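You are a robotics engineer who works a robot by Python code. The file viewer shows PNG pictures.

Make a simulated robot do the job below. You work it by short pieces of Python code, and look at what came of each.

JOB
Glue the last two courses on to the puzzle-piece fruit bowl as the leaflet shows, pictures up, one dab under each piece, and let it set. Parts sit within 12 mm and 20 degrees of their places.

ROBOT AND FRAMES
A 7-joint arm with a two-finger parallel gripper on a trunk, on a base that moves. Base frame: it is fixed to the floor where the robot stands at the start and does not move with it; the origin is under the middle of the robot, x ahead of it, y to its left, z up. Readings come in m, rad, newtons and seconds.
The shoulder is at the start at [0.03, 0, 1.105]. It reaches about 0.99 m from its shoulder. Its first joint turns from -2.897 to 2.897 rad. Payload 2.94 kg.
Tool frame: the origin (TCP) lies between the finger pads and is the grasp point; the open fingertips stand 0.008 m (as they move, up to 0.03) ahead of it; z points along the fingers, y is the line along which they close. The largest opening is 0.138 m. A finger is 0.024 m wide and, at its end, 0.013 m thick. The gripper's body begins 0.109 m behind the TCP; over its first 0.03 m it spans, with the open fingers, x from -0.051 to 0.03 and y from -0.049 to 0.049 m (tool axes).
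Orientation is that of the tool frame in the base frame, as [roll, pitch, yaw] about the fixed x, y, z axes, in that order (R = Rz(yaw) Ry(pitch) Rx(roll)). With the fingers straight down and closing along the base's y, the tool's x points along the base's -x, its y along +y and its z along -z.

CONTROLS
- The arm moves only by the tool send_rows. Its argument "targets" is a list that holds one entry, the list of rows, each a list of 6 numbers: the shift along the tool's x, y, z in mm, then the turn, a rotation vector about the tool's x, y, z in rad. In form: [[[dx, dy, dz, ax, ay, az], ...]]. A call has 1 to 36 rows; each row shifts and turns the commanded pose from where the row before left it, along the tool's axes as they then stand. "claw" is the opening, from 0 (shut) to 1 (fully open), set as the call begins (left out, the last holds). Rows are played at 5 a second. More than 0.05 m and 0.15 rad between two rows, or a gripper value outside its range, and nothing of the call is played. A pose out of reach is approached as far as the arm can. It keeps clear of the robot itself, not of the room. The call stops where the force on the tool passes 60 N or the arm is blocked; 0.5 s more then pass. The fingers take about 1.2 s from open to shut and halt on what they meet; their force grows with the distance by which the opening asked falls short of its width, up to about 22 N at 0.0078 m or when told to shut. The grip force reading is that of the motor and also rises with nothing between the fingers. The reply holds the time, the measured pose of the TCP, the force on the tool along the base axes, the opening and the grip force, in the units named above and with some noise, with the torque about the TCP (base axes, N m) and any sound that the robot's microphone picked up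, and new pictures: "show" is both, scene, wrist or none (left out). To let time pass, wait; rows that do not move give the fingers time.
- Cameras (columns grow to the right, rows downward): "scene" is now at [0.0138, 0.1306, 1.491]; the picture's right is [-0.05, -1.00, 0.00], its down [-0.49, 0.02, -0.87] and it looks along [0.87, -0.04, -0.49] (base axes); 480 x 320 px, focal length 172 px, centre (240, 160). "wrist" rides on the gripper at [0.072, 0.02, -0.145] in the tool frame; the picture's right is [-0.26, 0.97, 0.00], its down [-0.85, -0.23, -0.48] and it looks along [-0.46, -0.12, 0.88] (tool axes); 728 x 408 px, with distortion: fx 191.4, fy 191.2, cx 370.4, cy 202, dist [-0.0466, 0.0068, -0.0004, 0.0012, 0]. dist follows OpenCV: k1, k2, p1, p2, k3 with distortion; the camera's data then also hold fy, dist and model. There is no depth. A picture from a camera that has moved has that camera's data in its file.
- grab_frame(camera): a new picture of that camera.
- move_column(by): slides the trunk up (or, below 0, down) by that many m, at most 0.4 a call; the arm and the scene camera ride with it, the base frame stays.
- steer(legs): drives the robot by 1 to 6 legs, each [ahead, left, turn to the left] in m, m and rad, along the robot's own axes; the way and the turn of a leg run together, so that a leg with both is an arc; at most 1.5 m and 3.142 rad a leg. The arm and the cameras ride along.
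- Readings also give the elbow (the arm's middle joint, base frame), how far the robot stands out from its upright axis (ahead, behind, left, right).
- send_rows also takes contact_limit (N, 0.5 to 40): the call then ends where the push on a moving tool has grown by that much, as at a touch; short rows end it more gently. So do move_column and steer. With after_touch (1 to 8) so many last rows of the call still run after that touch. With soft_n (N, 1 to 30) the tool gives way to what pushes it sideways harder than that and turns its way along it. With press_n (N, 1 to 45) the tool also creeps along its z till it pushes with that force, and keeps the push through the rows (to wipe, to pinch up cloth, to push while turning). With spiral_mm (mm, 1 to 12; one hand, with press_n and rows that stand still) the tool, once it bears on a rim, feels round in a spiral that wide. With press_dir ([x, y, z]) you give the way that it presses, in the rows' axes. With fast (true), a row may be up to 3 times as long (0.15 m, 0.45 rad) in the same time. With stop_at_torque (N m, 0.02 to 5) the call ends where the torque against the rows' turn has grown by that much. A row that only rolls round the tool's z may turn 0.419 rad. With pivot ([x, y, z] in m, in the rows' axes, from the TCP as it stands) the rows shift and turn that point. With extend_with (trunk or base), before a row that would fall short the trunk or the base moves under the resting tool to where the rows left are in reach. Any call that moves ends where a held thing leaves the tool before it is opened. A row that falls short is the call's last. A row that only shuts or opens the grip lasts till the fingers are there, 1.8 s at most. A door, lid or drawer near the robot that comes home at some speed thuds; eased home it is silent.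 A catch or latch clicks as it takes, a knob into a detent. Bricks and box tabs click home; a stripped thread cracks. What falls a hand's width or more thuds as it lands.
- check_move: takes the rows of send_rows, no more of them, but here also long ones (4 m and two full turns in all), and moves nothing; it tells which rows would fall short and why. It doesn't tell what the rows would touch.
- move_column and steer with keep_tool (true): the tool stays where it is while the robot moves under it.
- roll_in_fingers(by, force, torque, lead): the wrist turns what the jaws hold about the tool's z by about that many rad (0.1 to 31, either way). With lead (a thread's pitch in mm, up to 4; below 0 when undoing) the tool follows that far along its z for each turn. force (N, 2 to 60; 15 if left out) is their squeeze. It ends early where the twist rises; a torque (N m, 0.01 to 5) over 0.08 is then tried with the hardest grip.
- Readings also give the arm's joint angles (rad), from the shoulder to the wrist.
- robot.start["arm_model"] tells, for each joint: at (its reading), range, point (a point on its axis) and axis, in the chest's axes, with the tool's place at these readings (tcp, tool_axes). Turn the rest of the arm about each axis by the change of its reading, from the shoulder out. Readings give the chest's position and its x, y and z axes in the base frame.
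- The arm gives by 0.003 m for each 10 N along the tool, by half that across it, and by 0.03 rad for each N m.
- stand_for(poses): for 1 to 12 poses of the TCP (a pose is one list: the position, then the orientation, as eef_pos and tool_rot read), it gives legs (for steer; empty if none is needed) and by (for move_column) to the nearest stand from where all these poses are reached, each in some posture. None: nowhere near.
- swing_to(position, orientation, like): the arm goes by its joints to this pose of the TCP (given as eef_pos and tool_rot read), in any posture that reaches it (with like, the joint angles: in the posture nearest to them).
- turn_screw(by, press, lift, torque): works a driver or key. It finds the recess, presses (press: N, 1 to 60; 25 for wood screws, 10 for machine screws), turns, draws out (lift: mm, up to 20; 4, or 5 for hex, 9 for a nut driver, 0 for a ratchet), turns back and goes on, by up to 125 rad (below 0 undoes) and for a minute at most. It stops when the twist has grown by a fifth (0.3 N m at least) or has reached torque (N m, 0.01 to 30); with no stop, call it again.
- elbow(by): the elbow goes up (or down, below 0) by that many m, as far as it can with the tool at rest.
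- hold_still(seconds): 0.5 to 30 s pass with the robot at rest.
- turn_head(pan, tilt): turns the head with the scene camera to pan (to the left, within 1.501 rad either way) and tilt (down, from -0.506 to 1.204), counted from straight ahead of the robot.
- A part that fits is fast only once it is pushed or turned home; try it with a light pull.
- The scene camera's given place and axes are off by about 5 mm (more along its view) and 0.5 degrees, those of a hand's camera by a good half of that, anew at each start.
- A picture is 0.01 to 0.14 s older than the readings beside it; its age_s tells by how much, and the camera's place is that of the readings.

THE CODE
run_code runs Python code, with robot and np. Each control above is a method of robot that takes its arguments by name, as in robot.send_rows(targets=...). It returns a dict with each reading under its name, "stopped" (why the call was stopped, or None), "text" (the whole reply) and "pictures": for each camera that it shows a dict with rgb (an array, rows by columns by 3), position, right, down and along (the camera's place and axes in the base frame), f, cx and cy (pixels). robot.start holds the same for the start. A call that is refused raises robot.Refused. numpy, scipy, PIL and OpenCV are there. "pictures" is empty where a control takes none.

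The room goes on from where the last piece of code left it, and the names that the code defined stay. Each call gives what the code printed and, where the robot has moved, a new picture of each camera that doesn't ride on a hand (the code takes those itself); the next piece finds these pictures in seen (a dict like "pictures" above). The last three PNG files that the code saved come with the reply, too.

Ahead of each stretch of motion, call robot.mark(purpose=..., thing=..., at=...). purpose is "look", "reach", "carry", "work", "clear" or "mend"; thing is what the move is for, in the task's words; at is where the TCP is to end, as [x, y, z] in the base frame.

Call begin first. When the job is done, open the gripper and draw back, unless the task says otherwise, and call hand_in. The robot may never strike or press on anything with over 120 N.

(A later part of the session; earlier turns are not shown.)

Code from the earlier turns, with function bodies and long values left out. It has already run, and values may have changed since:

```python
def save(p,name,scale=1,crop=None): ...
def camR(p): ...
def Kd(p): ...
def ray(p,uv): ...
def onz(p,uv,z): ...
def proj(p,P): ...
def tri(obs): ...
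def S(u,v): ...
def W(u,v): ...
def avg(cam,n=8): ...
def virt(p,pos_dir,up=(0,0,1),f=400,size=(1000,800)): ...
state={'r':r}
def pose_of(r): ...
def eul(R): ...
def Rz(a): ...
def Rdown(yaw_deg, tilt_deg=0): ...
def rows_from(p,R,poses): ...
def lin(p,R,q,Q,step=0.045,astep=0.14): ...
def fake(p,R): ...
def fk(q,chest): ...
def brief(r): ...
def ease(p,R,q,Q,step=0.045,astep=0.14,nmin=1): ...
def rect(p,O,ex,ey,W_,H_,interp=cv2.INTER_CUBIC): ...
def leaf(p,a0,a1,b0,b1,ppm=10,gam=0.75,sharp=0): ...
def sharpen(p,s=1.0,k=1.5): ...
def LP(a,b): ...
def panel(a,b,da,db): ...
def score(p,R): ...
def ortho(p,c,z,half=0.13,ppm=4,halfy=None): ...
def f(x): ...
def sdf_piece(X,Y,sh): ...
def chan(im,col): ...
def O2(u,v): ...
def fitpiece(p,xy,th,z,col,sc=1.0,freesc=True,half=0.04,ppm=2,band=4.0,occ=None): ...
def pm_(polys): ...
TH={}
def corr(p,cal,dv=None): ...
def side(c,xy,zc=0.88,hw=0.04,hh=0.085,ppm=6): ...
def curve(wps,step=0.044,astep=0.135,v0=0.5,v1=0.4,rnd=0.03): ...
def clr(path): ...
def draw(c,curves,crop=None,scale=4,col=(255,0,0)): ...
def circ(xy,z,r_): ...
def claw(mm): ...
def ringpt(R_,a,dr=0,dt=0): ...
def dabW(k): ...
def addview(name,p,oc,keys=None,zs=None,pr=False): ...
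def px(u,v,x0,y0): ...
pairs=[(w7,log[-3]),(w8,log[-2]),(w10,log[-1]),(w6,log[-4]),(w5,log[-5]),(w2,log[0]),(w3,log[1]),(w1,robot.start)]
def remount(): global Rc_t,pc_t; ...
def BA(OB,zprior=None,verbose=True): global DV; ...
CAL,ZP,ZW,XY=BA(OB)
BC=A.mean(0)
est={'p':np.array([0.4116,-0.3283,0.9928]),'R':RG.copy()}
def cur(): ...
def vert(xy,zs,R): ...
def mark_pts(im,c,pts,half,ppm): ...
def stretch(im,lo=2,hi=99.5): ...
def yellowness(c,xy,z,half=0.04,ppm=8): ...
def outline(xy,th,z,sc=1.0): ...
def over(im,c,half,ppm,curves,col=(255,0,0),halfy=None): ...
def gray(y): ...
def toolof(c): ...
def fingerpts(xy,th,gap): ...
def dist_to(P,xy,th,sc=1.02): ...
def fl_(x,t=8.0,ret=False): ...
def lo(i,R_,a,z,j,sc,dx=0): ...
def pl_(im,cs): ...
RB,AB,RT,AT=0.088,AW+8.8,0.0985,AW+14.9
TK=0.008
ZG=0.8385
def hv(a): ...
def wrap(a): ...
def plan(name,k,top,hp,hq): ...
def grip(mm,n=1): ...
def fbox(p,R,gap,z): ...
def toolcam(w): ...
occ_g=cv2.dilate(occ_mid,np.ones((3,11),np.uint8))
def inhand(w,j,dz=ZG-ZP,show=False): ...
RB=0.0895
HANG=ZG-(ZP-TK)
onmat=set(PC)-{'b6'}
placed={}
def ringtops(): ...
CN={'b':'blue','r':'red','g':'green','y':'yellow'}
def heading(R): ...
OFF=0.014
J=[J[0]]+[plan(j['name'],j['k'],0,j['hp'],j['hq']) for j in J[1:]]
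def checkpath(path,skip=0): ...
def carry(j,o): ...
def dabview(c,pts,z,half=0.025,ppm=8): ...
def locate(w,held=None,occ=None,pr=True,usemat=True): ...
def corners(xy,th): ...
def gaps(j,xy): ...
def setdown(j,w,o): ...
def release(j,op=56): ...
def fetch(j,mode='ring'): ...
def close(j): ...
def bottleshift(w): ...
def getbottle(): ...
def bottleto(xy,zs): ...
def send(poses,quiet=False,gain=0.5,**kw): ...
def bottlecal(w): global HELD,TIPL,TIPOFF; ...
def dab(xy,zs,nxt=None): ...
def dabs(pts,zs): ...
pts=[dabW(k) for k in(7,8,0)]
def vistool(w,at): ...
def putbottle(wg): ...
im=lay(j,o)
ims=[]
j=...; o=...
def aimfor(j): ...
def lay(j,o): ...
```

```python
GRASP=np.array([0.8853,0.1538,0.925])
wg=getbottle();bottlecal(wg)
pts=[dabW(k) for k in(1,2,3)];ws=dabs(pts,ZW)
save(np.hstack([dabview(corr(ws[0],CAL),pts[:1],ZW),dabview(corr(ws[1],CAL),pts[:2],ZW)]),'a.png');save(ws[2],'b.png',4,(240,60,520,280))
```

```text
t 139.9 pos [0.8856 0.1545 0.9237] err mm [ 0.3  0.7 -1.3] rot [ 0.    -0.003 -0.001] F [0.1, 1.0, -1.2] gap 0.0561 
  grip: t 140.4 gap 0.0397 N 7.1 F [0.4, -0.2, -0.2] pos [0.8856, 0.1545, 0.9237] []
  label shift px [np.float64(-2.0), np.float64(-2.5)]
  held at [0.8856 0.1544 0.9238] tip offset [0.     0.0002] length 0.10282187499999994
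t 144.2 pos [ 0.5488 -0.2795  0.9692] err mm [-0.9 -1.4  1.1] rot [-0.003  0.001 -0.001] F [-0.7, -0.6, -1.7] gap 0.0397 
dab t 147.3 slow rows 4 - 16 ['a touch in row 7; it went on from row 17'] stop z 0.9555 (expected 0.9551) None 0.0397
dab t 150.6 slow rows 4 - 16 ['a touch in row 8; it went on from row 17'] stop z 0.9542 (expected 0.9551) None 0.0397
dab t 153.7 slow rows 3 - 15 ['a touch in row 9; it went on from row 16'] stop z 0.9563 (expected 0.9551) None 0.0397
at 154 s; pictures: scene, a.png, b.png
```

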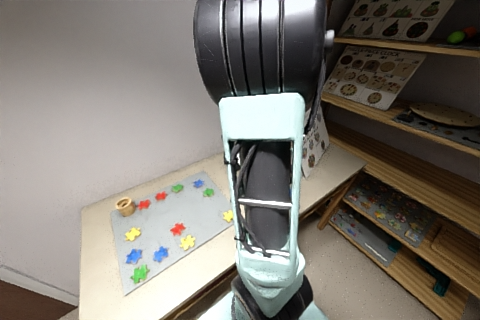

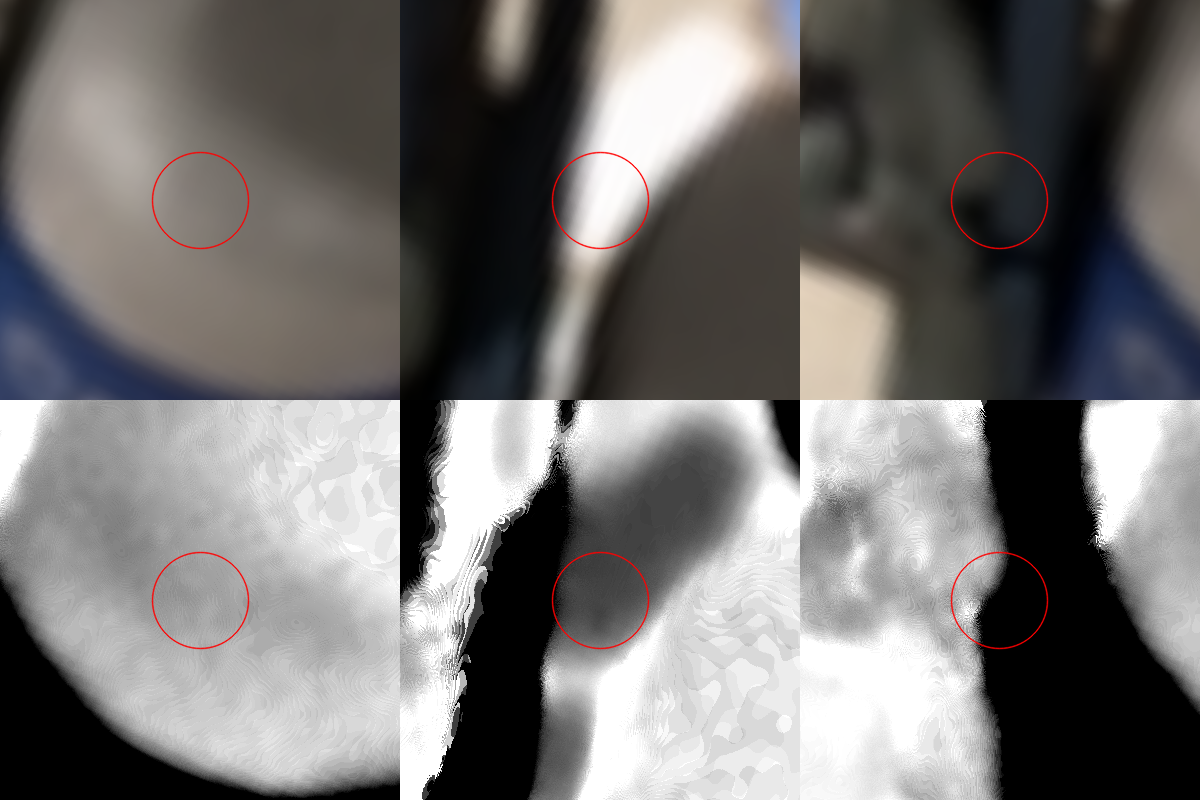

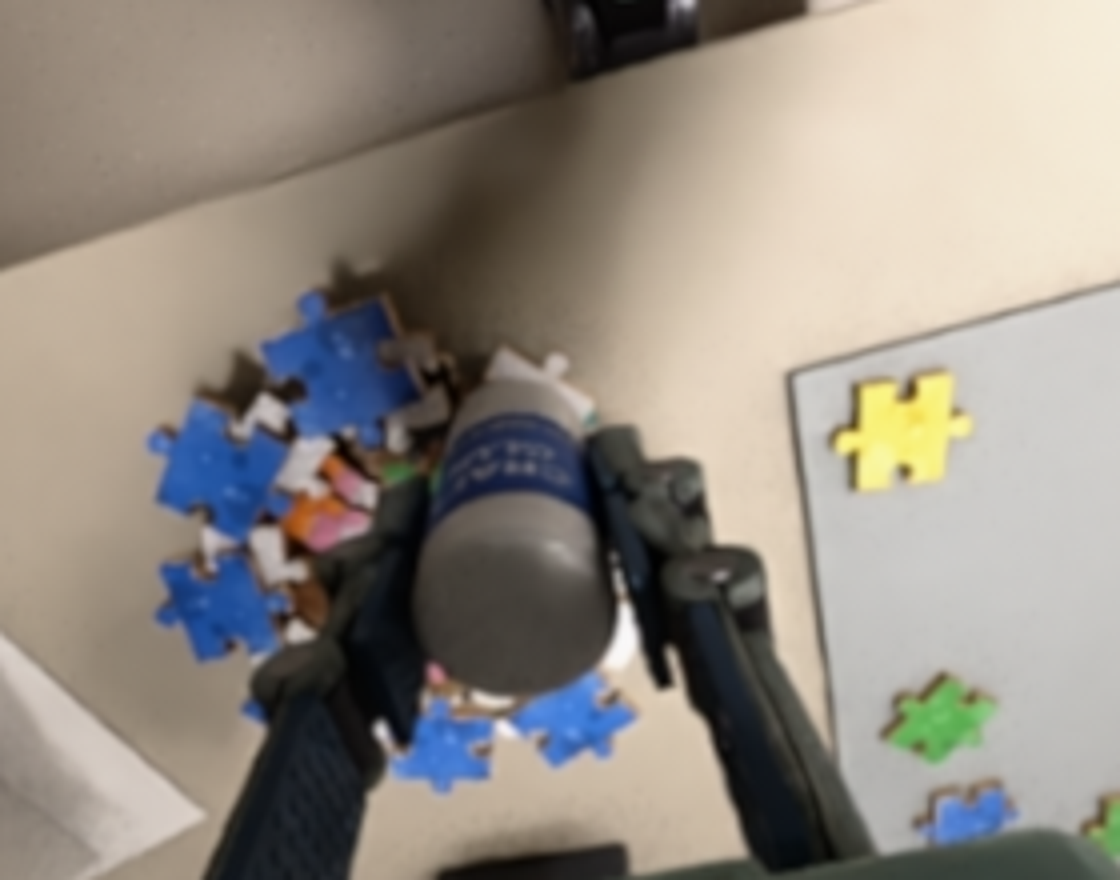

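```python
im=putbottle(wg);save(im,'a.png',0.7)
def carry(j,o):
    Rq=Rdown(j['hq'],j['tilt']);tq=j['c']-Rz(np.radians(j['hq']))[:2,:2]@o['xy'];zc=j['zs']+j.get('hang',HANG)
    j['tq']=tq;j['Rq']=Rq;j['zc']=zc
    robot.mark(purpose='carry',thing=CN[j['col']]+' puzzle piece',at=[*tq,zc])
    tq=tq+j.get('short',np.zeros(2))
    p,R=cur();d=tq-p[:2];L=np.linalg.norm(d);u=d/L;zt=zc+0.04
    def Rm(t): return Rdown(j['hp']+(j['hq']-j['hp'])*t,j['tilt'])
    first=[(p+[0,0,0.014],R)]
    path=first+curve([first[0],(np.r_[p[:2]+u*0.008,p[2]+0.032],Rm(0.01)),(np.r_[p[:2]+u*min(0.06,0.3*L),zt-0.018],Rm(min(0.06/L,0.3))),(np.r_[p[:2]+u*L*0.55,zt],Rm(0.55)),(np.r_[tq-u*0.025,zt-0.006],Rm(0.96)),(np.r_[tq,zc+0.016],Rq)],v0=0.5)
    checkpath(path)
    return send(path)
def setdown(j,w,o):
    c2,pt,Rt=locate(w,o)
    pc=pt[:2]+Rz(np.radians(j['hq']))[:2,:2]@o['xy'];sh=j.get('short',np.zeros(2))
    d=j['c']-pc;print('  correction mm',((d+sh)*1000).round(1),'corner gaps',gaps(j,j['c']))
    assert np.linalg.norm(d+sh)<0.005 and min(gaps(j,j['c'])+[9])>2
    p,R=cur();q=p[:2]+d;Rq=j['Rq'];zc=j['zc']+(p[2]-pt[2])*0.5;rows=[];z0=p[2]
    if np.any(sh): z0=zc+0.012;rows=[(p+(np.r_[q,z0]-p)*t,Rq) for t in np.arange(1,6)/5]
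    n=max(2,int(np.ceil((z0-zc-0.002)/0.005)))
    rows+=vert(q,np.linspace(z0,zc+0.002,n+1)[1:],Rq);n=len(rows);rows+=vert(q,zc+0.002-0.0008*np.arange(1,12),Rq)
    r=send(rows,contact_limit=2.0,quiet=True);print('  set down t',r['time_s'],'z %.4f expected %.4f'%(r['eef_pos'][2],j['zc']),'F',r['ft_force'],'first slow row',n+1,(r['stopped'] or 'NO TOUCH')[:20])
    if r['stopped']: est['p'][:2]=0.5*q+0.5*np.array(r['eef_pos'][:2])
    assert r['stopped'] and abs(r['eef_pos'][2]-j['zc'])<0.0035
    return r
def aimfor(j):
    best=None;R_=RT if j['top'] else RB;pr_,pt_=j.get('pref',(0,0))
    for dr in np.arange(0,3.1,0.5):
        for dt in np.arange(-2.5,2.6,0.5):
            q=ringpt(R_,j['ang'],dr/1000,dt/1000);g_=min(gaps(j,q)+[9]);cst=np.hypot(dr-pr_,dt-pt_)+10*max(0,3.0-g_)
            if best is None or cst<best[0]: best=(cst,q,dr,dt,g_)
    j['c']=best[1];print('  aim shift',np.round(best[2:],1))
J[6]['pref']=(0.5,0);J[7]['pref']=(0.5,-0.5);J[8]['pref']=(1,-1)
j=J[6];j['short']=0.022*hv(62)
o=fetch(j,'bottle');aimfor(j);r=carry(j,o);w=avg('wrist',15);o2=inhand(w,j);c2,pt,Rt=locate(w,o)
save(dabview(c2,pts,ZW),'b.png');save(w,'c.png',2)
```

```text
locate ['r2', 'b7', 'g2', 'r3', 'r1'] rms 0.27 tool-est mm [-0.4 -0.2  0.9]
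t 157.4 pos [0.8859 0.1522 0.9857] err mm [ 0.3 -2.2  0.9] rot [-0.001  0.001  0.001] F [-0.1, -0.6, -1.8] gap 0.0397 
  locate ['r2', 'b7', 'g2', 'r3', 'r1'] rms 0.37 tool-est mm [-0.6 -0.1 -0.6]
  correction mm [0.  1.1]
t 160.4 pos [0.8859 0.1559 0.9246] err mm [0.1 1.5 0.8] rot [-0.001  0.    -0.001] F [-1.5, 0.3, 2.6] gap 0.0397 
  grip: t 161.2 gap 0.0551 N 0.0 F [-0.3, 0.2, 0.3] pos [0.8852, 0.155, 0.924] []
t 164.2 pos [0.6795 0.2197 0.8377] err mm [-0.4 -0.5 -0.8] rot [0.002 0.003 0.005] F [0.9, 0.3, 0.6] gap 0.0551 
  before closing:  in hand mm [-13.5   0.3] deg 0.6 rms 0.12 vis 0.77
  grip: t 165.0 gap 0.0475 N 17.5 F [-0.4, 1.0, 1.7] pos [0.6796, 0.2198, 0.8378] []
  in hand mm [-14.1  -0.5] deg 0.2 rms 0.12 vis 0.78
  aim shift [0.5 0.  3.5]
t 168.4 pos [ 0.5699 -0.2397  0.8984] err mm [ 1.4 -1.  -1.1] rot [ 0.005  0.006 -0.003] F [0.2, -0.4, 0.4] gap 0.0475 
  in hand mm [-14.6  -0.4] deg 0.4 rms 0.15 vis 0.79
  locate ['b2', 'w3', 'b5', 'b1', 'g1'] rms 0.75 tool-est mm [-0.5 -0.7  0.5]
at 168 s; pictures: scene, a.png, b.png, c.png
```

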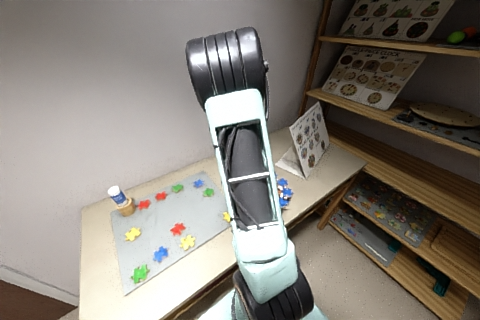

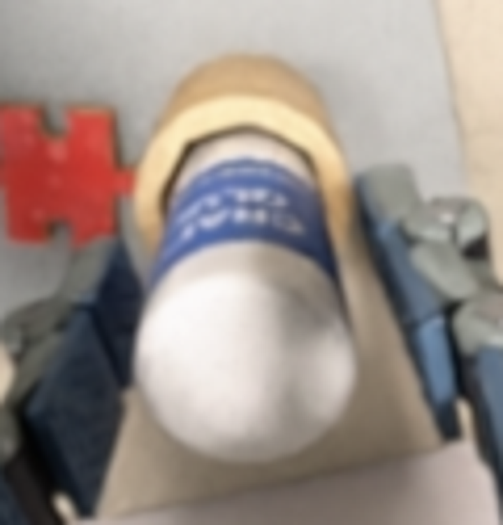

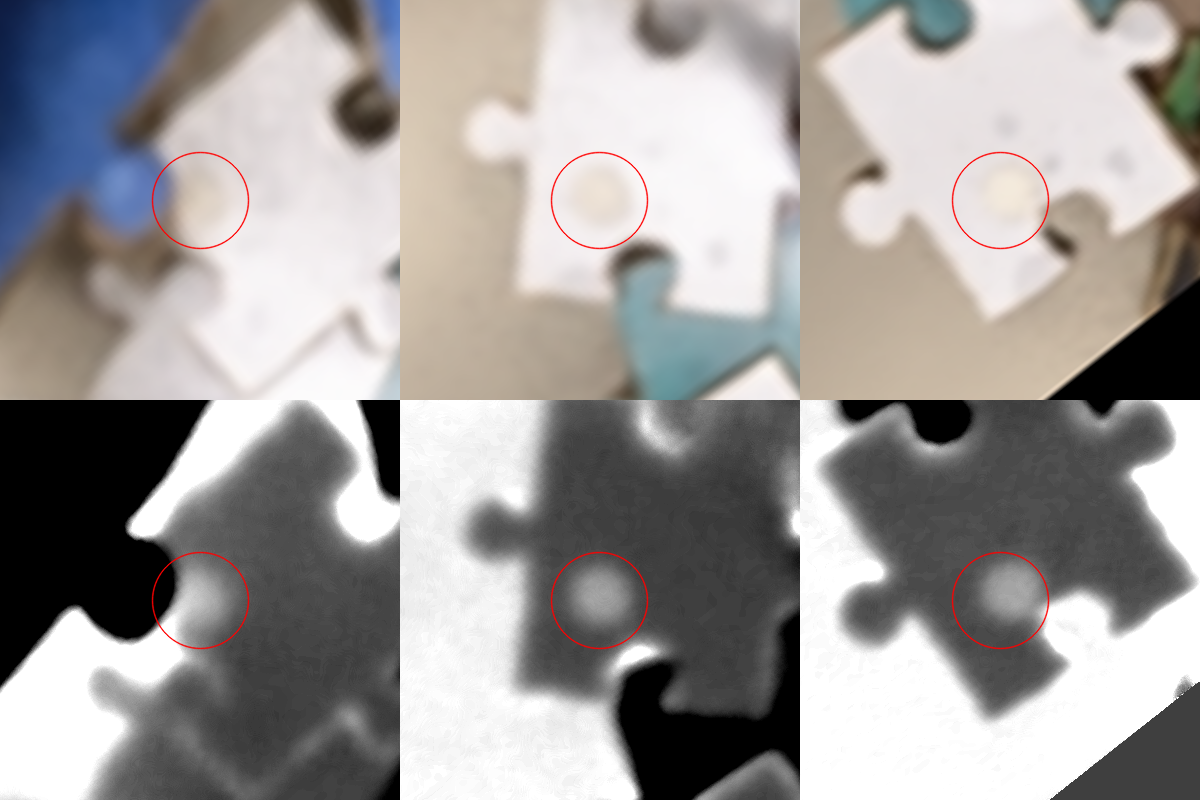

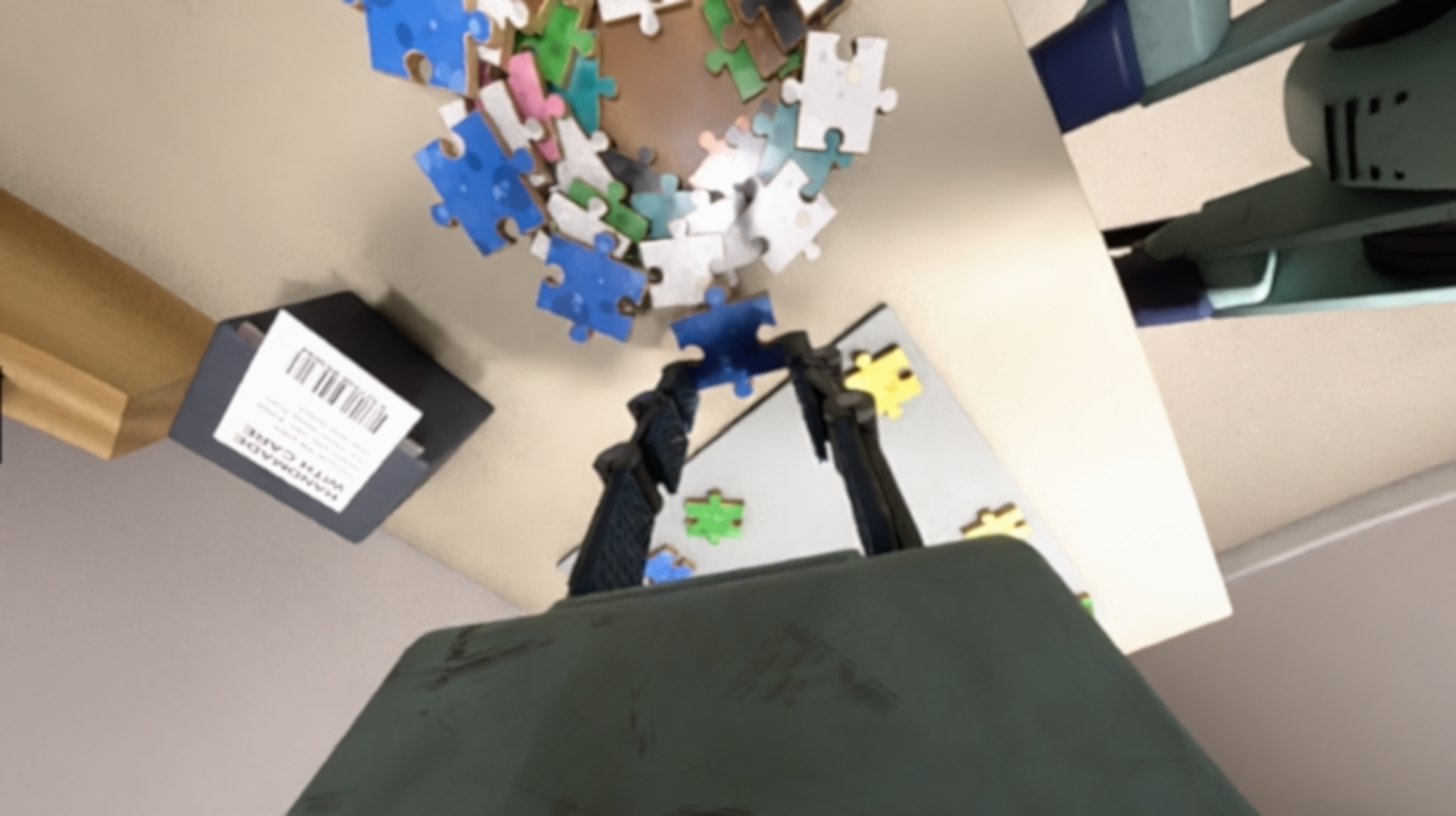

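```python
o['xy'][0]=(o['xy'][0]+o2['xy'][0])/2
setdown(j,w,o);im=release(j);save(im,'a.png',1.3);print(state['r']['text'])
for k,h in((2,92.7),(3,132.7),(2,-87.3),(3,-47.3)):
    print(k,h,robot.check_move(targets=[rows_from(*cur(),[(np.r_[ringpt(RB,AB+40*k),0.89],Rdown(h))])])['text'])
```

```text
locate ['b2', 'w3', 'b5', 'b1', 'g1'] rms 0.75 tool-est mm [-0.5 -0.7  0.5]
  correction mm [-0.   1.4] corner gaps [np.float64(3.5)]
  set down t 171.8 z 0.8809 expected 0.8835 F [0.7, -0.9, 0.3] first slow row 9 stopped in row 15: t
  grip: t 172.3 gap 0.0559 N 0.1 F [-0.2, 0.4, 0.1] pos [0.5577, -0.2579, 0.8809] []
  laid b9 radial, tangential mm [-0.1 -0.4] deg 0.6 rms 0.16
time_s: 172.3
eef_pos: [0.5577, -0.2579, 0.8809]
tool_rot: [-3.137, -0.006, -2.22]
ft_force: [-0.2, 0.4, 0.1]
mean force: [-0.07, 0.17, 0.19]
moment: [-0.01, 0.03, -0.04]
finger_gap: 0.0559
grip_force: 0.1
joint angles: [0.19, 0.487, -0.403, 2.049, 0.3, 0.658, -1.902]
elbow: [0.4171, -0.0623, 1.4126]
joints allow a turn about the tool's z of: [5.585, -2.269]
trunk travel left (down, up): [-0.327, 0.127]
robot x, y, heading: [0.2104, 0.0289, -0.185]
stands out: [0.452, 0.283, 0.283, 0.295]
chest position: [0.2092, 0.0306, 1.1064]
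chest axes: [[0.9821, -0.1886, 0.0], [0.1886, 0.9821, 0.0], [0.0, 0.0, 1.0]]
head pan, tilt: [-0.599, 0.7]
2 92.7 every row is in reach
3 132.7 every row is in reach
2 -87.3 every row is in reach
3 -47.3 every row is in reach
at 172 s; pictures: scene, a.png
```

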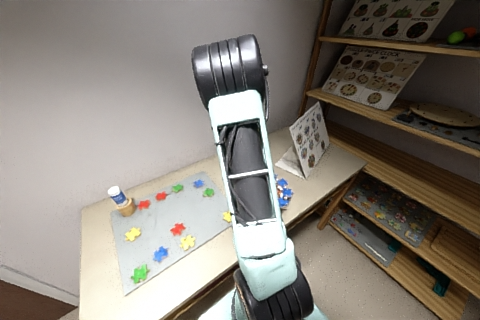

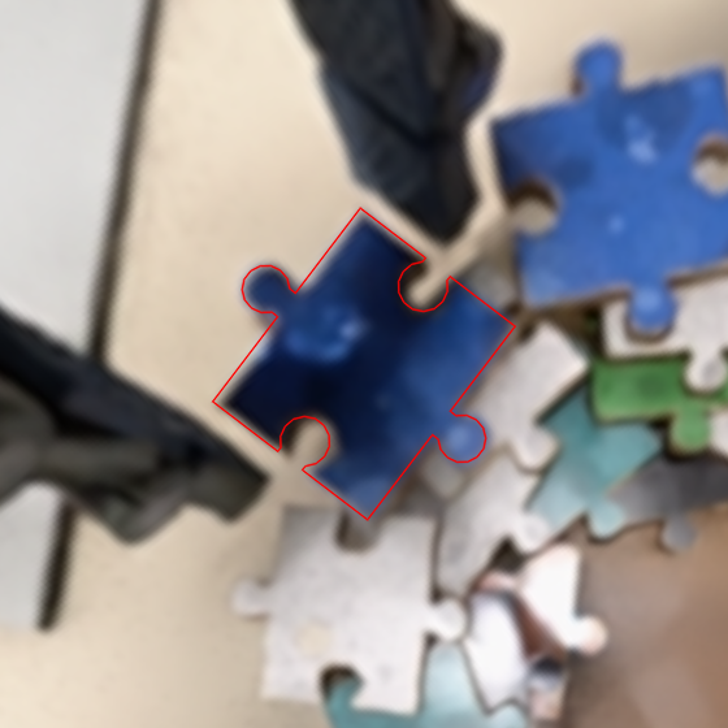

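```python
J[7]=plan('b8',2,0,91,93);J[8]=plan('b7',3,0,78,-47)
J[7]['pref']=(0.5,-0.5);J[8]['pref']=(1,-1)
for j_ in J[7:]:
    P=fingerpts(j_['pick'],np.radians(j_['hp']),56);print(j_['name'],j_['sg'],sorted((round(dist_to(P,XY[i],TH[i],1.06),1),i) for i in onmat if i!=j_['name'])[0])
j=J[7];o=fetch(j);im=lay(j,o);save(im,'a.png',1.3);save(j['w'],'b.png',2);print(state['r']['joint angles'])
j=J[8];aimfor(j);print(gaps(j,j['c']))
```

```text
b8 1 (np.float64(26.2), 'g3')
b7 -1 (np.float64(9.2), 'g1')
t 175.6 pos [0.6091 0.1557 0.8387] err mm [1.1 1.  0.2] rot [ 0.004 -0.003 -0.001] F [0.5, -0.5, -0.8] gap 0.0559 
  before closing:  in hand mm [-15.1   1.5] deg -0.1 rms 0.14 vis 0.78
  grip: t 176.3 gap 0.0477 N 17.4 F [0.0, 0.5, -0.1] pos [0.6091, 0.1557, 0.8387] []
  in hand mm [-15.4  -0.2] deg -0.4 rms 0.15 vis 0.79
  aim shift [ 0.5 -0.5  3.5]
t 179.4 pos [ 0.4894 -0.2348  0.9021] err mm [-1.2  0.8  2.6] rot [0.001 0.001 0.003] F [0.8, 0.0, -1.0] gap 0.0477 
  in hand mm [-15.9  -0.1] deg -0.2 rms 0.24 vis 0.80
  locate ['b2', 'b9', 'w3', 'b6', 'b1', 'g1', 'y1', 'b7'] rms 0.93 tool-est mm [ 0.  -0.6  0.7]
  correction mm [0.6 0.5] corner gaps [np.float64(3.5)]
  set down t 181.4 z 0.8831 expected 0.8835 F [0.6, -0.2, 0.0] first slow row 5 stopped in row 8: th
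  grip: t 182.0 gap 0.056 N 0.1 F [-0.6, 0.3, -0.1] pos [0.4901, -0.2349, 0.8831] []
  laid b8 radial, tangential mm [ 0.3 -1.3] deg -0.3 rms 0.26
[0.269, 0.353, -0.379, 2.26, 0.241, 0.565, -2.634]
  aim shift [ 1.5 -1.5  3.1]
[np.float64(4.1), np.float64(3.1)]
at 182 s; pictures: scene, a.png, b.png
```

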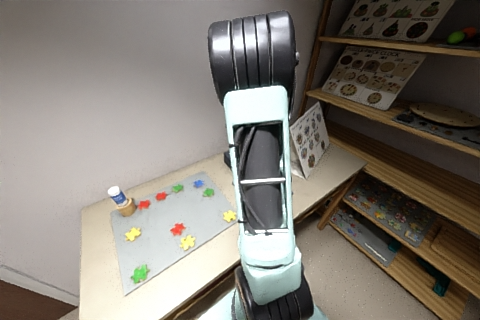

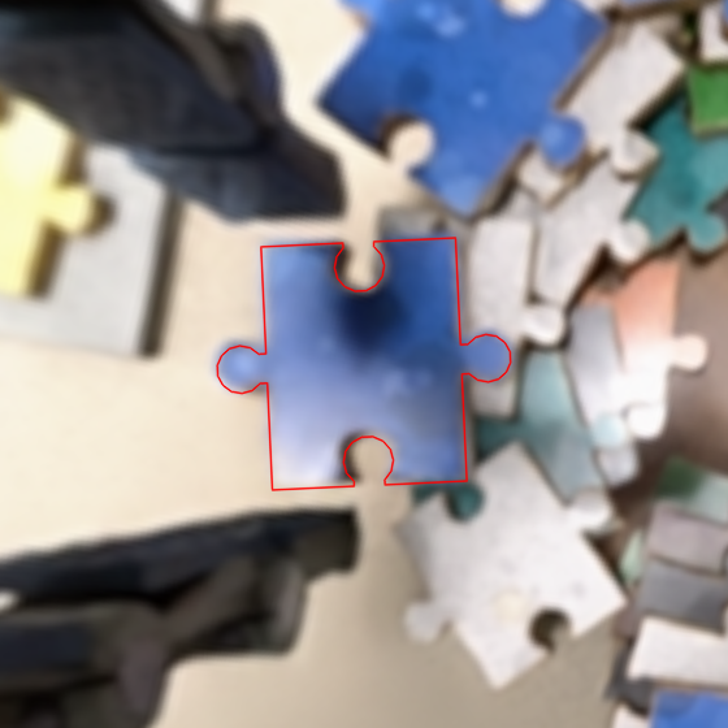

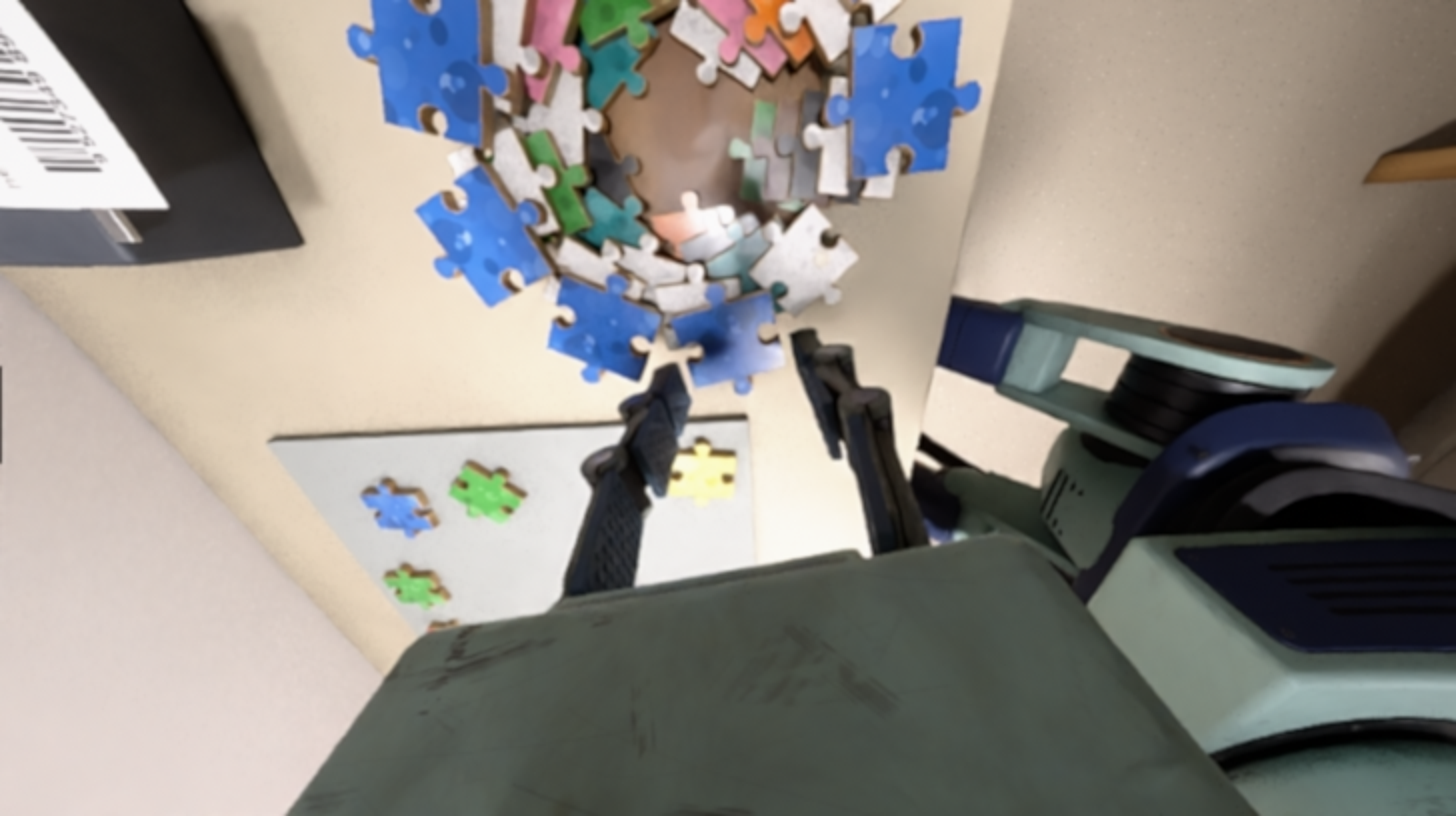

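```python
j=J[8];j['pref']=(1.5,-2);o=fetch(j);im=lay(j,o);save(im,'a.png',1.3);save(j['w'],'b.png',2);print(state['r']['joint angles'])
```

```text
t 184.8 pos [ 0.7901 -0.171   0.84  ] err mm [0.6 0.7 1.5] rot [-0.004 -0.001  0.001] F [0.1, 0.5, 0.6] gap 0.056 
  before closing:  in hand mm [13.4  0.7] deg -0.4 rms 0.17 vis 0.69
  grip: t 185.9 gap 0.0475 N 17.5 F [-0.3, 0.3, -0.2] pos [0.79, -0.1711, 0.8402] []
  in hand mm [13.7 -0.1] deg -0.8 rms 0.18 vis 0.69
  aim shift [ 1.5 -2.   3.5]
t 190.2 pos [ 0.4248 -0.2625  0.8996] err mm [-0.7  0.1  0.1] rot [ 0.001 -0.002 -0.002] F [0.7, 0.3, 0.3] gap 0.0475 
  in hand mm [14.1 -0.4] deg -0.9 rms 0.22 vis 0.70
  locate ['g1', 'y1'] rms 0.55 tool-est mm [0.7 0.1 0.2]
  correction mm [-0.4  0. ] corner gaps [np.float64(3.7), np.float64(3.5)]
  set down t 192.0 z 0.8837 expected 0.8835 F [0.8, -0.3, 1.1] first slow row 4 stopped in row 7: th
  grip: t 192.6 gap 0.0563 N 0.1 F [0.3, -0.6, 0.7] pos [0.426, -0.2631, 0.8837] []
  laid b7 radial, tangential mm [ 0.4 -2.1] deg -0.0 rms 0.17
[-0.016, 0.456, -0.927, 2.323, 0.635, 0.632, -0.763]
at 193 s; pictures: scene, a.png, b.png
```

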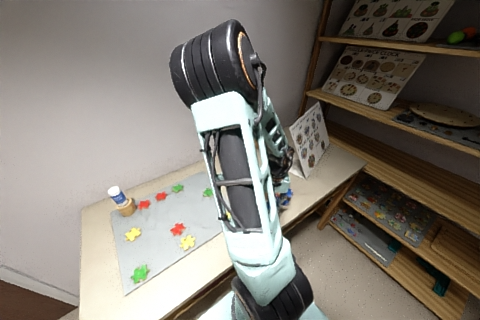

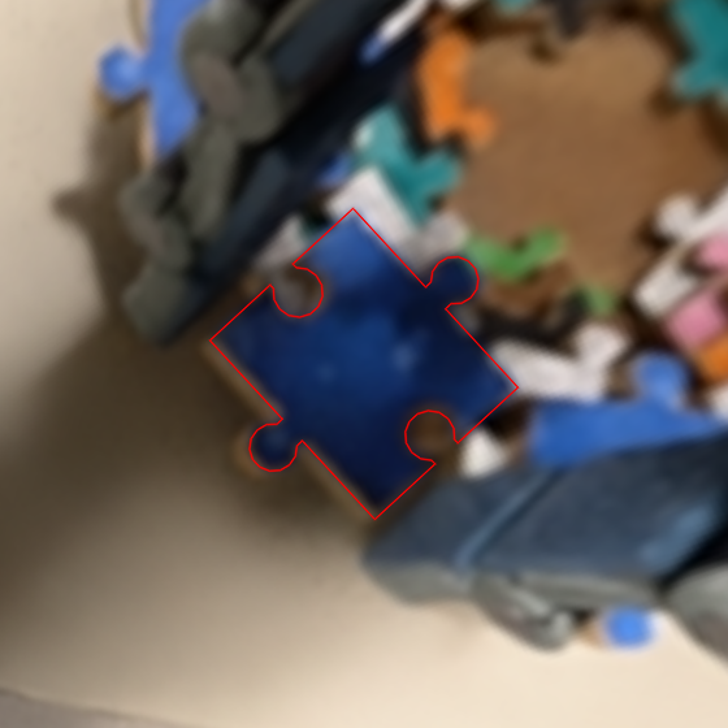

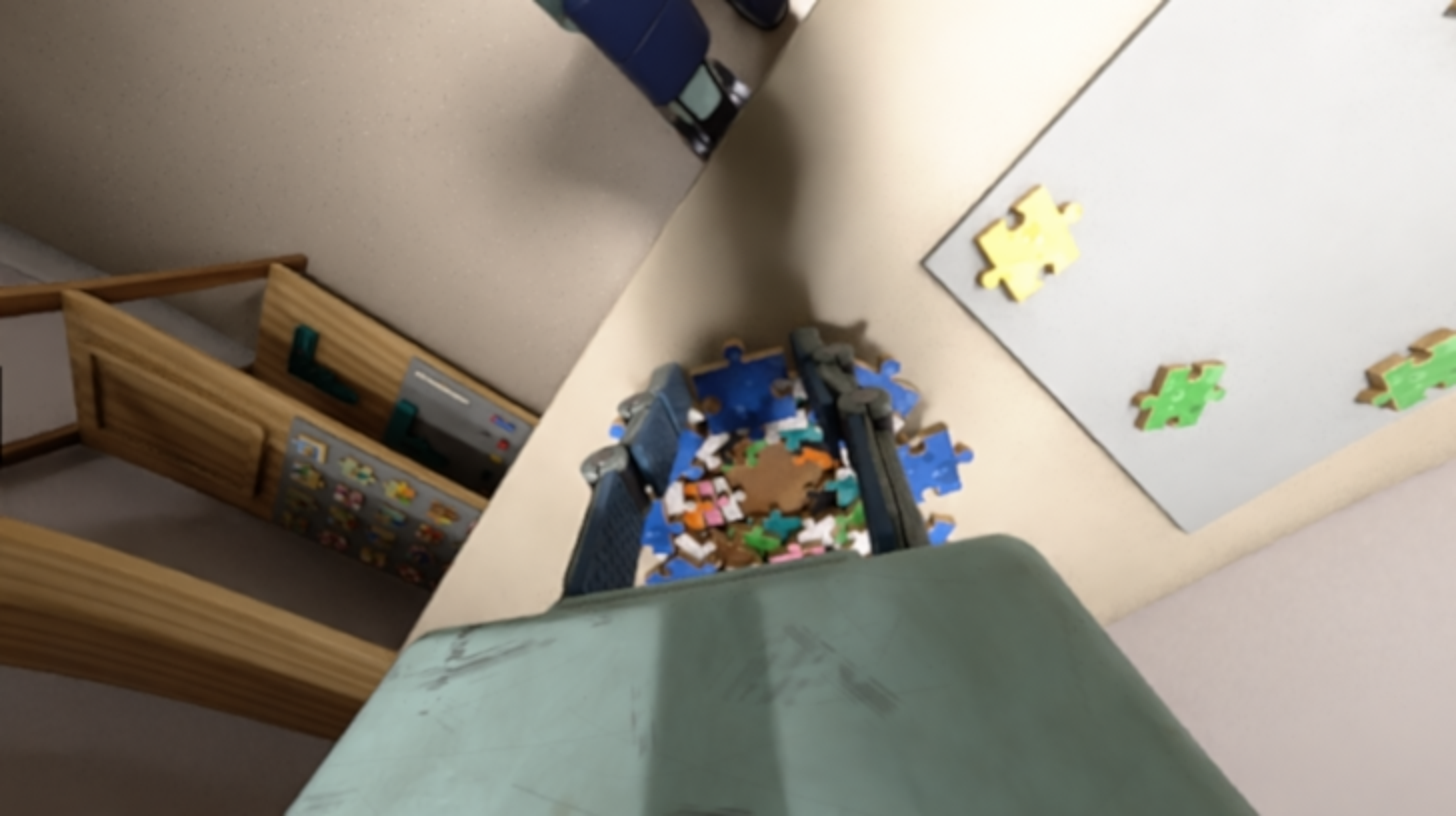

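```python
def planT(name,k,hp,hq,off=0.014):
    j=plan(name,k,1,hp,hq);j['off']=off;j['pick']=XY[name]+j['sg']*off*hv(j['hp']);return j
T=[planT('r2',4,60,-1,0.016),planT('y1',5,73,39),planT('g2',6,-102,-101),planT('r1',7,-69,-61),planT('y3',8,-78,-21),planT('g1',0,34,19),planT('r3',1,63,59),planT('y2',2,77,99),planT('g3',3,70,-41)]
GB=np.array([0.8853,0.1542])
GPd=np.array([(x,y,z) for x in(-.013,.013) for y in(-.042,-.028,.028,.042) for z in(.028,0,-.03)]+[(x,y,z) for x in(-.02,.02) for y in(-.06,-.04,.04,.06) for z in(-.04,-.08)]+[(x,y,z) for x in(-.051,-.02,0,.03) for y in np.linspace(-.049,.049,9) for z in(-.109,-.139)]+[(x,y,z) for x in(-.06,.04) for y in(-.07,0,.07) for z in(-.145,-.2)]+[(x,y,z) for x in(.06,.085,.11) for y in(-.02,.02,.06) for z in(-.125,-.19)])
left=set(onmat)
for j_ in T:
    left.discard(j_['name']);P=fingerpts(j_['pick'],np.radians(j_['hp']),56)
    print(j_['name'],j_['k'],round(j_['hp']),round(j_['hq']),j_['sg'],sorted([(round(dist_to(P,XY[i],TH[i],1.06),1),i) for i in left]+[(99,'')])[0],'bottle',clr([(np.r_[j_['pick'],ZG],Rdown(j_['hp']))]))
def dabB(k):
    q=placed[(k,0)];a=np.radians(AB+40*k);return q['xy']+Rz(a)[:2,:2]@np.array([0.003,0.004])
wg=getbottle();bottlecal(wg)
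pts=[dabB(k) for k in(4,5,6)];ws=dabs(pts,ZW+TK)
def dabview2(c,pts,z,half=0.04,ppm=6): return np.hstack([mark_pts(ortho(c,q,z,half,ppm),q,[q],half,ppm) for q in pts])
save(np.hstack([dabview2(corr(ws[0],CAL),pts[:1],ZW+TK),dabview2(corr(ws[1],CAL),pts[:2],ZW+TK)]),'a.png');save(ws[2],'b.png',4,(260,60,540,280))
```

```text
r2 4 61 -1 -1 (np.float64(14.6), 'r3') bottle [0.0081]
y1 5 73 39 -1 (99, '') bottle [0.3604]
g2 6 -102 -101 1 (np.float64(60.2), 'r3') bottle [0.1102]
r1 7 -69 -61 1 (np.float64(17.2), 'y2') bottle [0.1722]
y3 8 -79 -21 1 (99, '') bottle [0.0426]
g1 0 34 19 1 (99, '') bottle [0.2436]
r3 1 63 59 1 (99, '') bottle [0.0512]
y2 2 77 99 1 (99, '') bottle [0.2147]
g3 3 70 -41 -1 (99, '') bottle [0.2036]
t 197.1 pos [0.8861 0.1544 0.9254] err mm [0.8 0.6 0.4] rot [-0.006 -0.     0.005] F [-0.2, 0.0, 0.4] gap 0.0563 
  grip: t 198.2 gap 0.0396 N 8.6 F [0.4, 0.3, 0.4] pos [0.8861, 0.1546, 0.9255] []
  label shift px [np.float64(-1.5), np.float64(-2.0)]
  held at [0.886  0.1544 0.9254] tip offset [ 0.001 -0.   ] length 0.10440625000000002
t 202.6 pos [ 0.4022 -0.3324  0.9768] err mm [-0.7 -1.1 -0.9] rot [-0.004 -0.001 -0.005] F [-0.2, 0.0, -1.2] gap 0.0396 
dab t 206.2 slow rows 4 - 16 ['a touch in row 9; it went on from row 17'] stop z 0.9651 (expected 0.9647) None 0.0396
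dab t 209.3 slow rows 4 - 16 ['a touch in row 7; it went on from row 17'] stop z 0.9645 (expected 0.9647) None 0.0396
dab t 212.3 slow rows 4 - 16 ['a touch in row 9; it went on from row 17'] stop z 0.9654 (expected 0.9647) None 0.0396
at 212 s; pictures: scene, a.png, b.png
```

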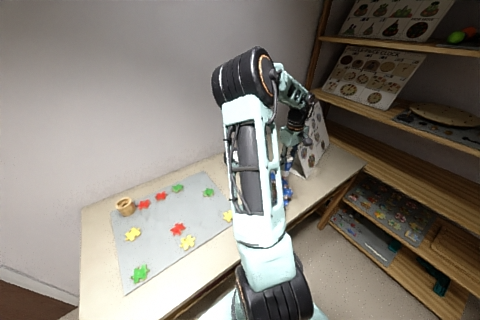

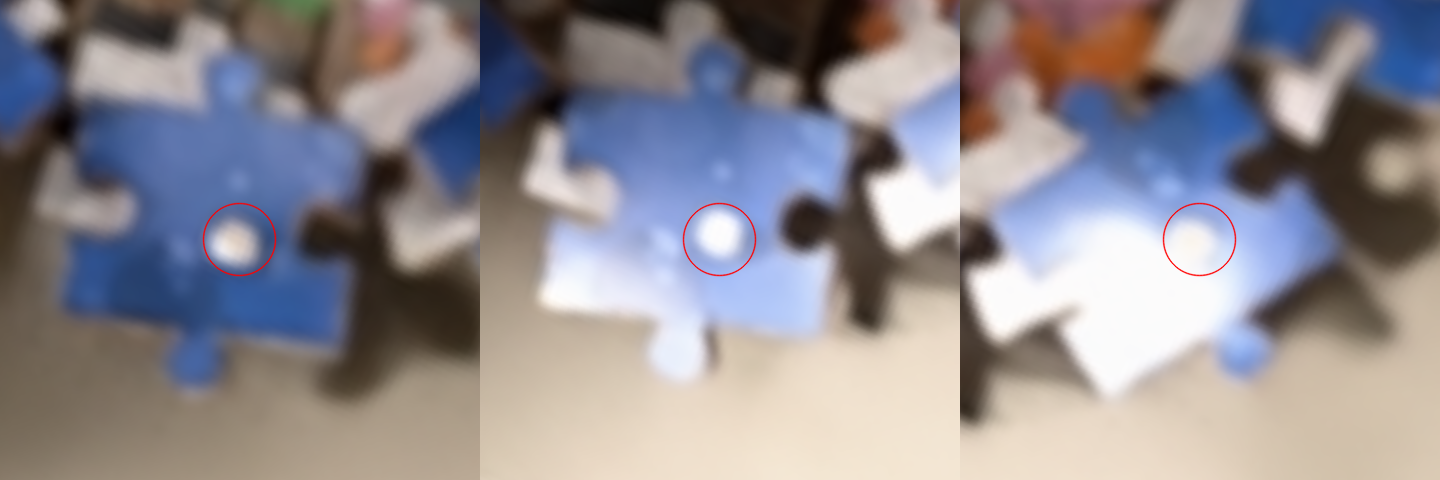

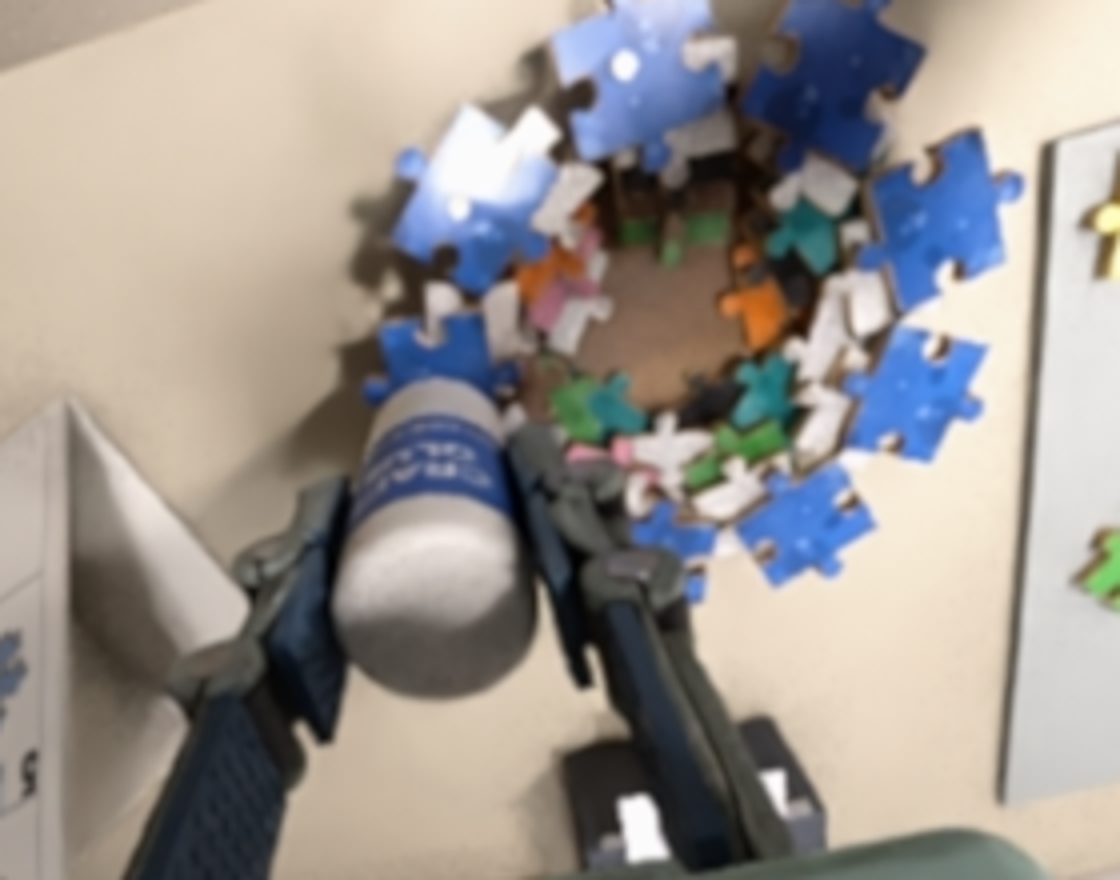

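```python
im=putbottle(wg);save(im,'a.png',0.7)
FP=np.array([(x,y,0.029) for x in(-.012,0,.012) for y in(-.041,-.028,.028,.041)])
def ringclr(path,j=None,held=False):
    """least height of fingertips (and held piece) over the ring while passing above it, apart from the straight ends"""
    top=ZW+(2*TK if any(k[1] for k in placed) else TK)+0.001;P=FP
    if held: P=np.vstack([FP,[(j['sg']*j['off']+x,y,0.0312) for x,y in((-.029,0),(.029,0),(-.02,-.024),(-.02,.024),(.02,-.024),(.02,.024))]])
    out=[9.]
    for (a,A),(b,B) in zip(path[:-1],path[1:]):
        if np.linalg.norm((a-b)[:2])<0.004: continue
        for t in np.linspace(0,1,5):
            Q=a+(b-a)*t+P@(A if t<.5 else B).T;r_=np.linalg.norm(Q[:,:2]-BC,axis=1);m=(r_<0.135)
            if m.any(): out.append(Q[m,2].min()-top)
    return min(out)
def inhand(w,j,dz=ZG-ZP):
    c=toolcam(w);xy=np.array([-j['sg']*j.get('off',OFF),0])
    o=fitpiece(c,xy,0.0,1-dz,j['col'],sc=1.035,freesc=False,occ=occ_g)
    print('  in hand mm',(o['xy']*1000).round(1),'deg %.1f rms %.2f'%(np.degrees(o['th']),o['rms']))
    o['im']=over(ortho(c,(0,0),1-dz,0.05,6),(0,0),0.05,6,[outline(o['xy'],o['th'],0,1.035)]);return o
def arrive(j,path):
    r=send(path);w=avg('wrist',6);pairs.append((w,r));state['w']=w
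    print('  before closing:',end='');o=inhand(w,j);state['o']=o
    assert abs(o['xy'][1])<0.0035 and abs(o['xy'][0]+j['sg']*j['off'])<0.004 and abs(o['th'])<0.08 and abs(r['ft_force'][2])<3.5
    return close(j)
j=T[0];p,R=cur();tq=j['pick'];Rp=Rdown(j['hp']);u=-hv(j['hp'])
robot.mark(purpose='reach',thing='red puzzle piece',at=[*tq,ZG])
first=vert(p[:2],[0.95,0.985],R)
path=first+curve([first[-1],(np.r_[p[:2]+u*0.03,1.003],Rdown(5)),(np.r_[tq+u*0.01,0.97],Rdown(35)),(np.r_[tq+u*0.006,0.90],Rdown(58)),(np.r_[tq,ZG+0.026],Rp)],v0=0.6,v1=0.5)+vert(tq,[ZG+0.01,ZG],Rp)
print(clr(path));checkpath(path,2)
o=arrive(j,path);save(state['w'],'b.png',2)
```

```text
locate ['r2', 'g2', 'r3', 'r1'] rms 0.39 tool-est mm [-1.3 -0.4 -0.3]
t 216.4 pos [0.8859 0.155  0.9835] err mm [-0.1  0.6 -2.9] rot [-0.003  0.002  0.007] F [0.0, 0.6, -1.4] gap 0.0396 
  locate ['r2', 'g2', 'r3', 'r1'] rms 0.17 tool-est mm [ 0.1 -0.2 -0.2]
  correction mm [-1.3 -0.5]
t 219.3 pos [0.8849 0.1523 0.9256] err mm [ 0.2 -1.9  0.2] rot [-0.003  0.001  0.003] F [0.7, -0.9, -1.2] gap 0.0396 
  grip: t 219.8 gap 0.0551 N 0.0 F [0.6, -0.2, -0.2] pos [0.885, 0.1524, 0.9257] []
[0.0097 0.0099 0.0099 0.0186 0.0194 0.0148 0.0228 0.0375 0.0445 0.0492 0.0463 0.0411 0.0202 0.0084 0.0081]
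t 223.2 pos [0.8587 0.0796 0.8373] err mm [ 1.   0.6 -1.2] rot [-0.003  0.002 -0.003] F [-0.7, 0.8, -0.8] gap 0.0551 
  before closing:  in hand mm [16.5 -0.6] deg 0.1 rms 0.11
  grip: t 223.9 gap 0.0473 N 17.3 F [-0.1, -0.2, 0.0] pos [0.8559, 0.0789, 0.8391] []
  in hand mm [16.4 -0.1] deg -0.1 rms 0.12
at 224 s; pictures: scene, a.png, b.png
```

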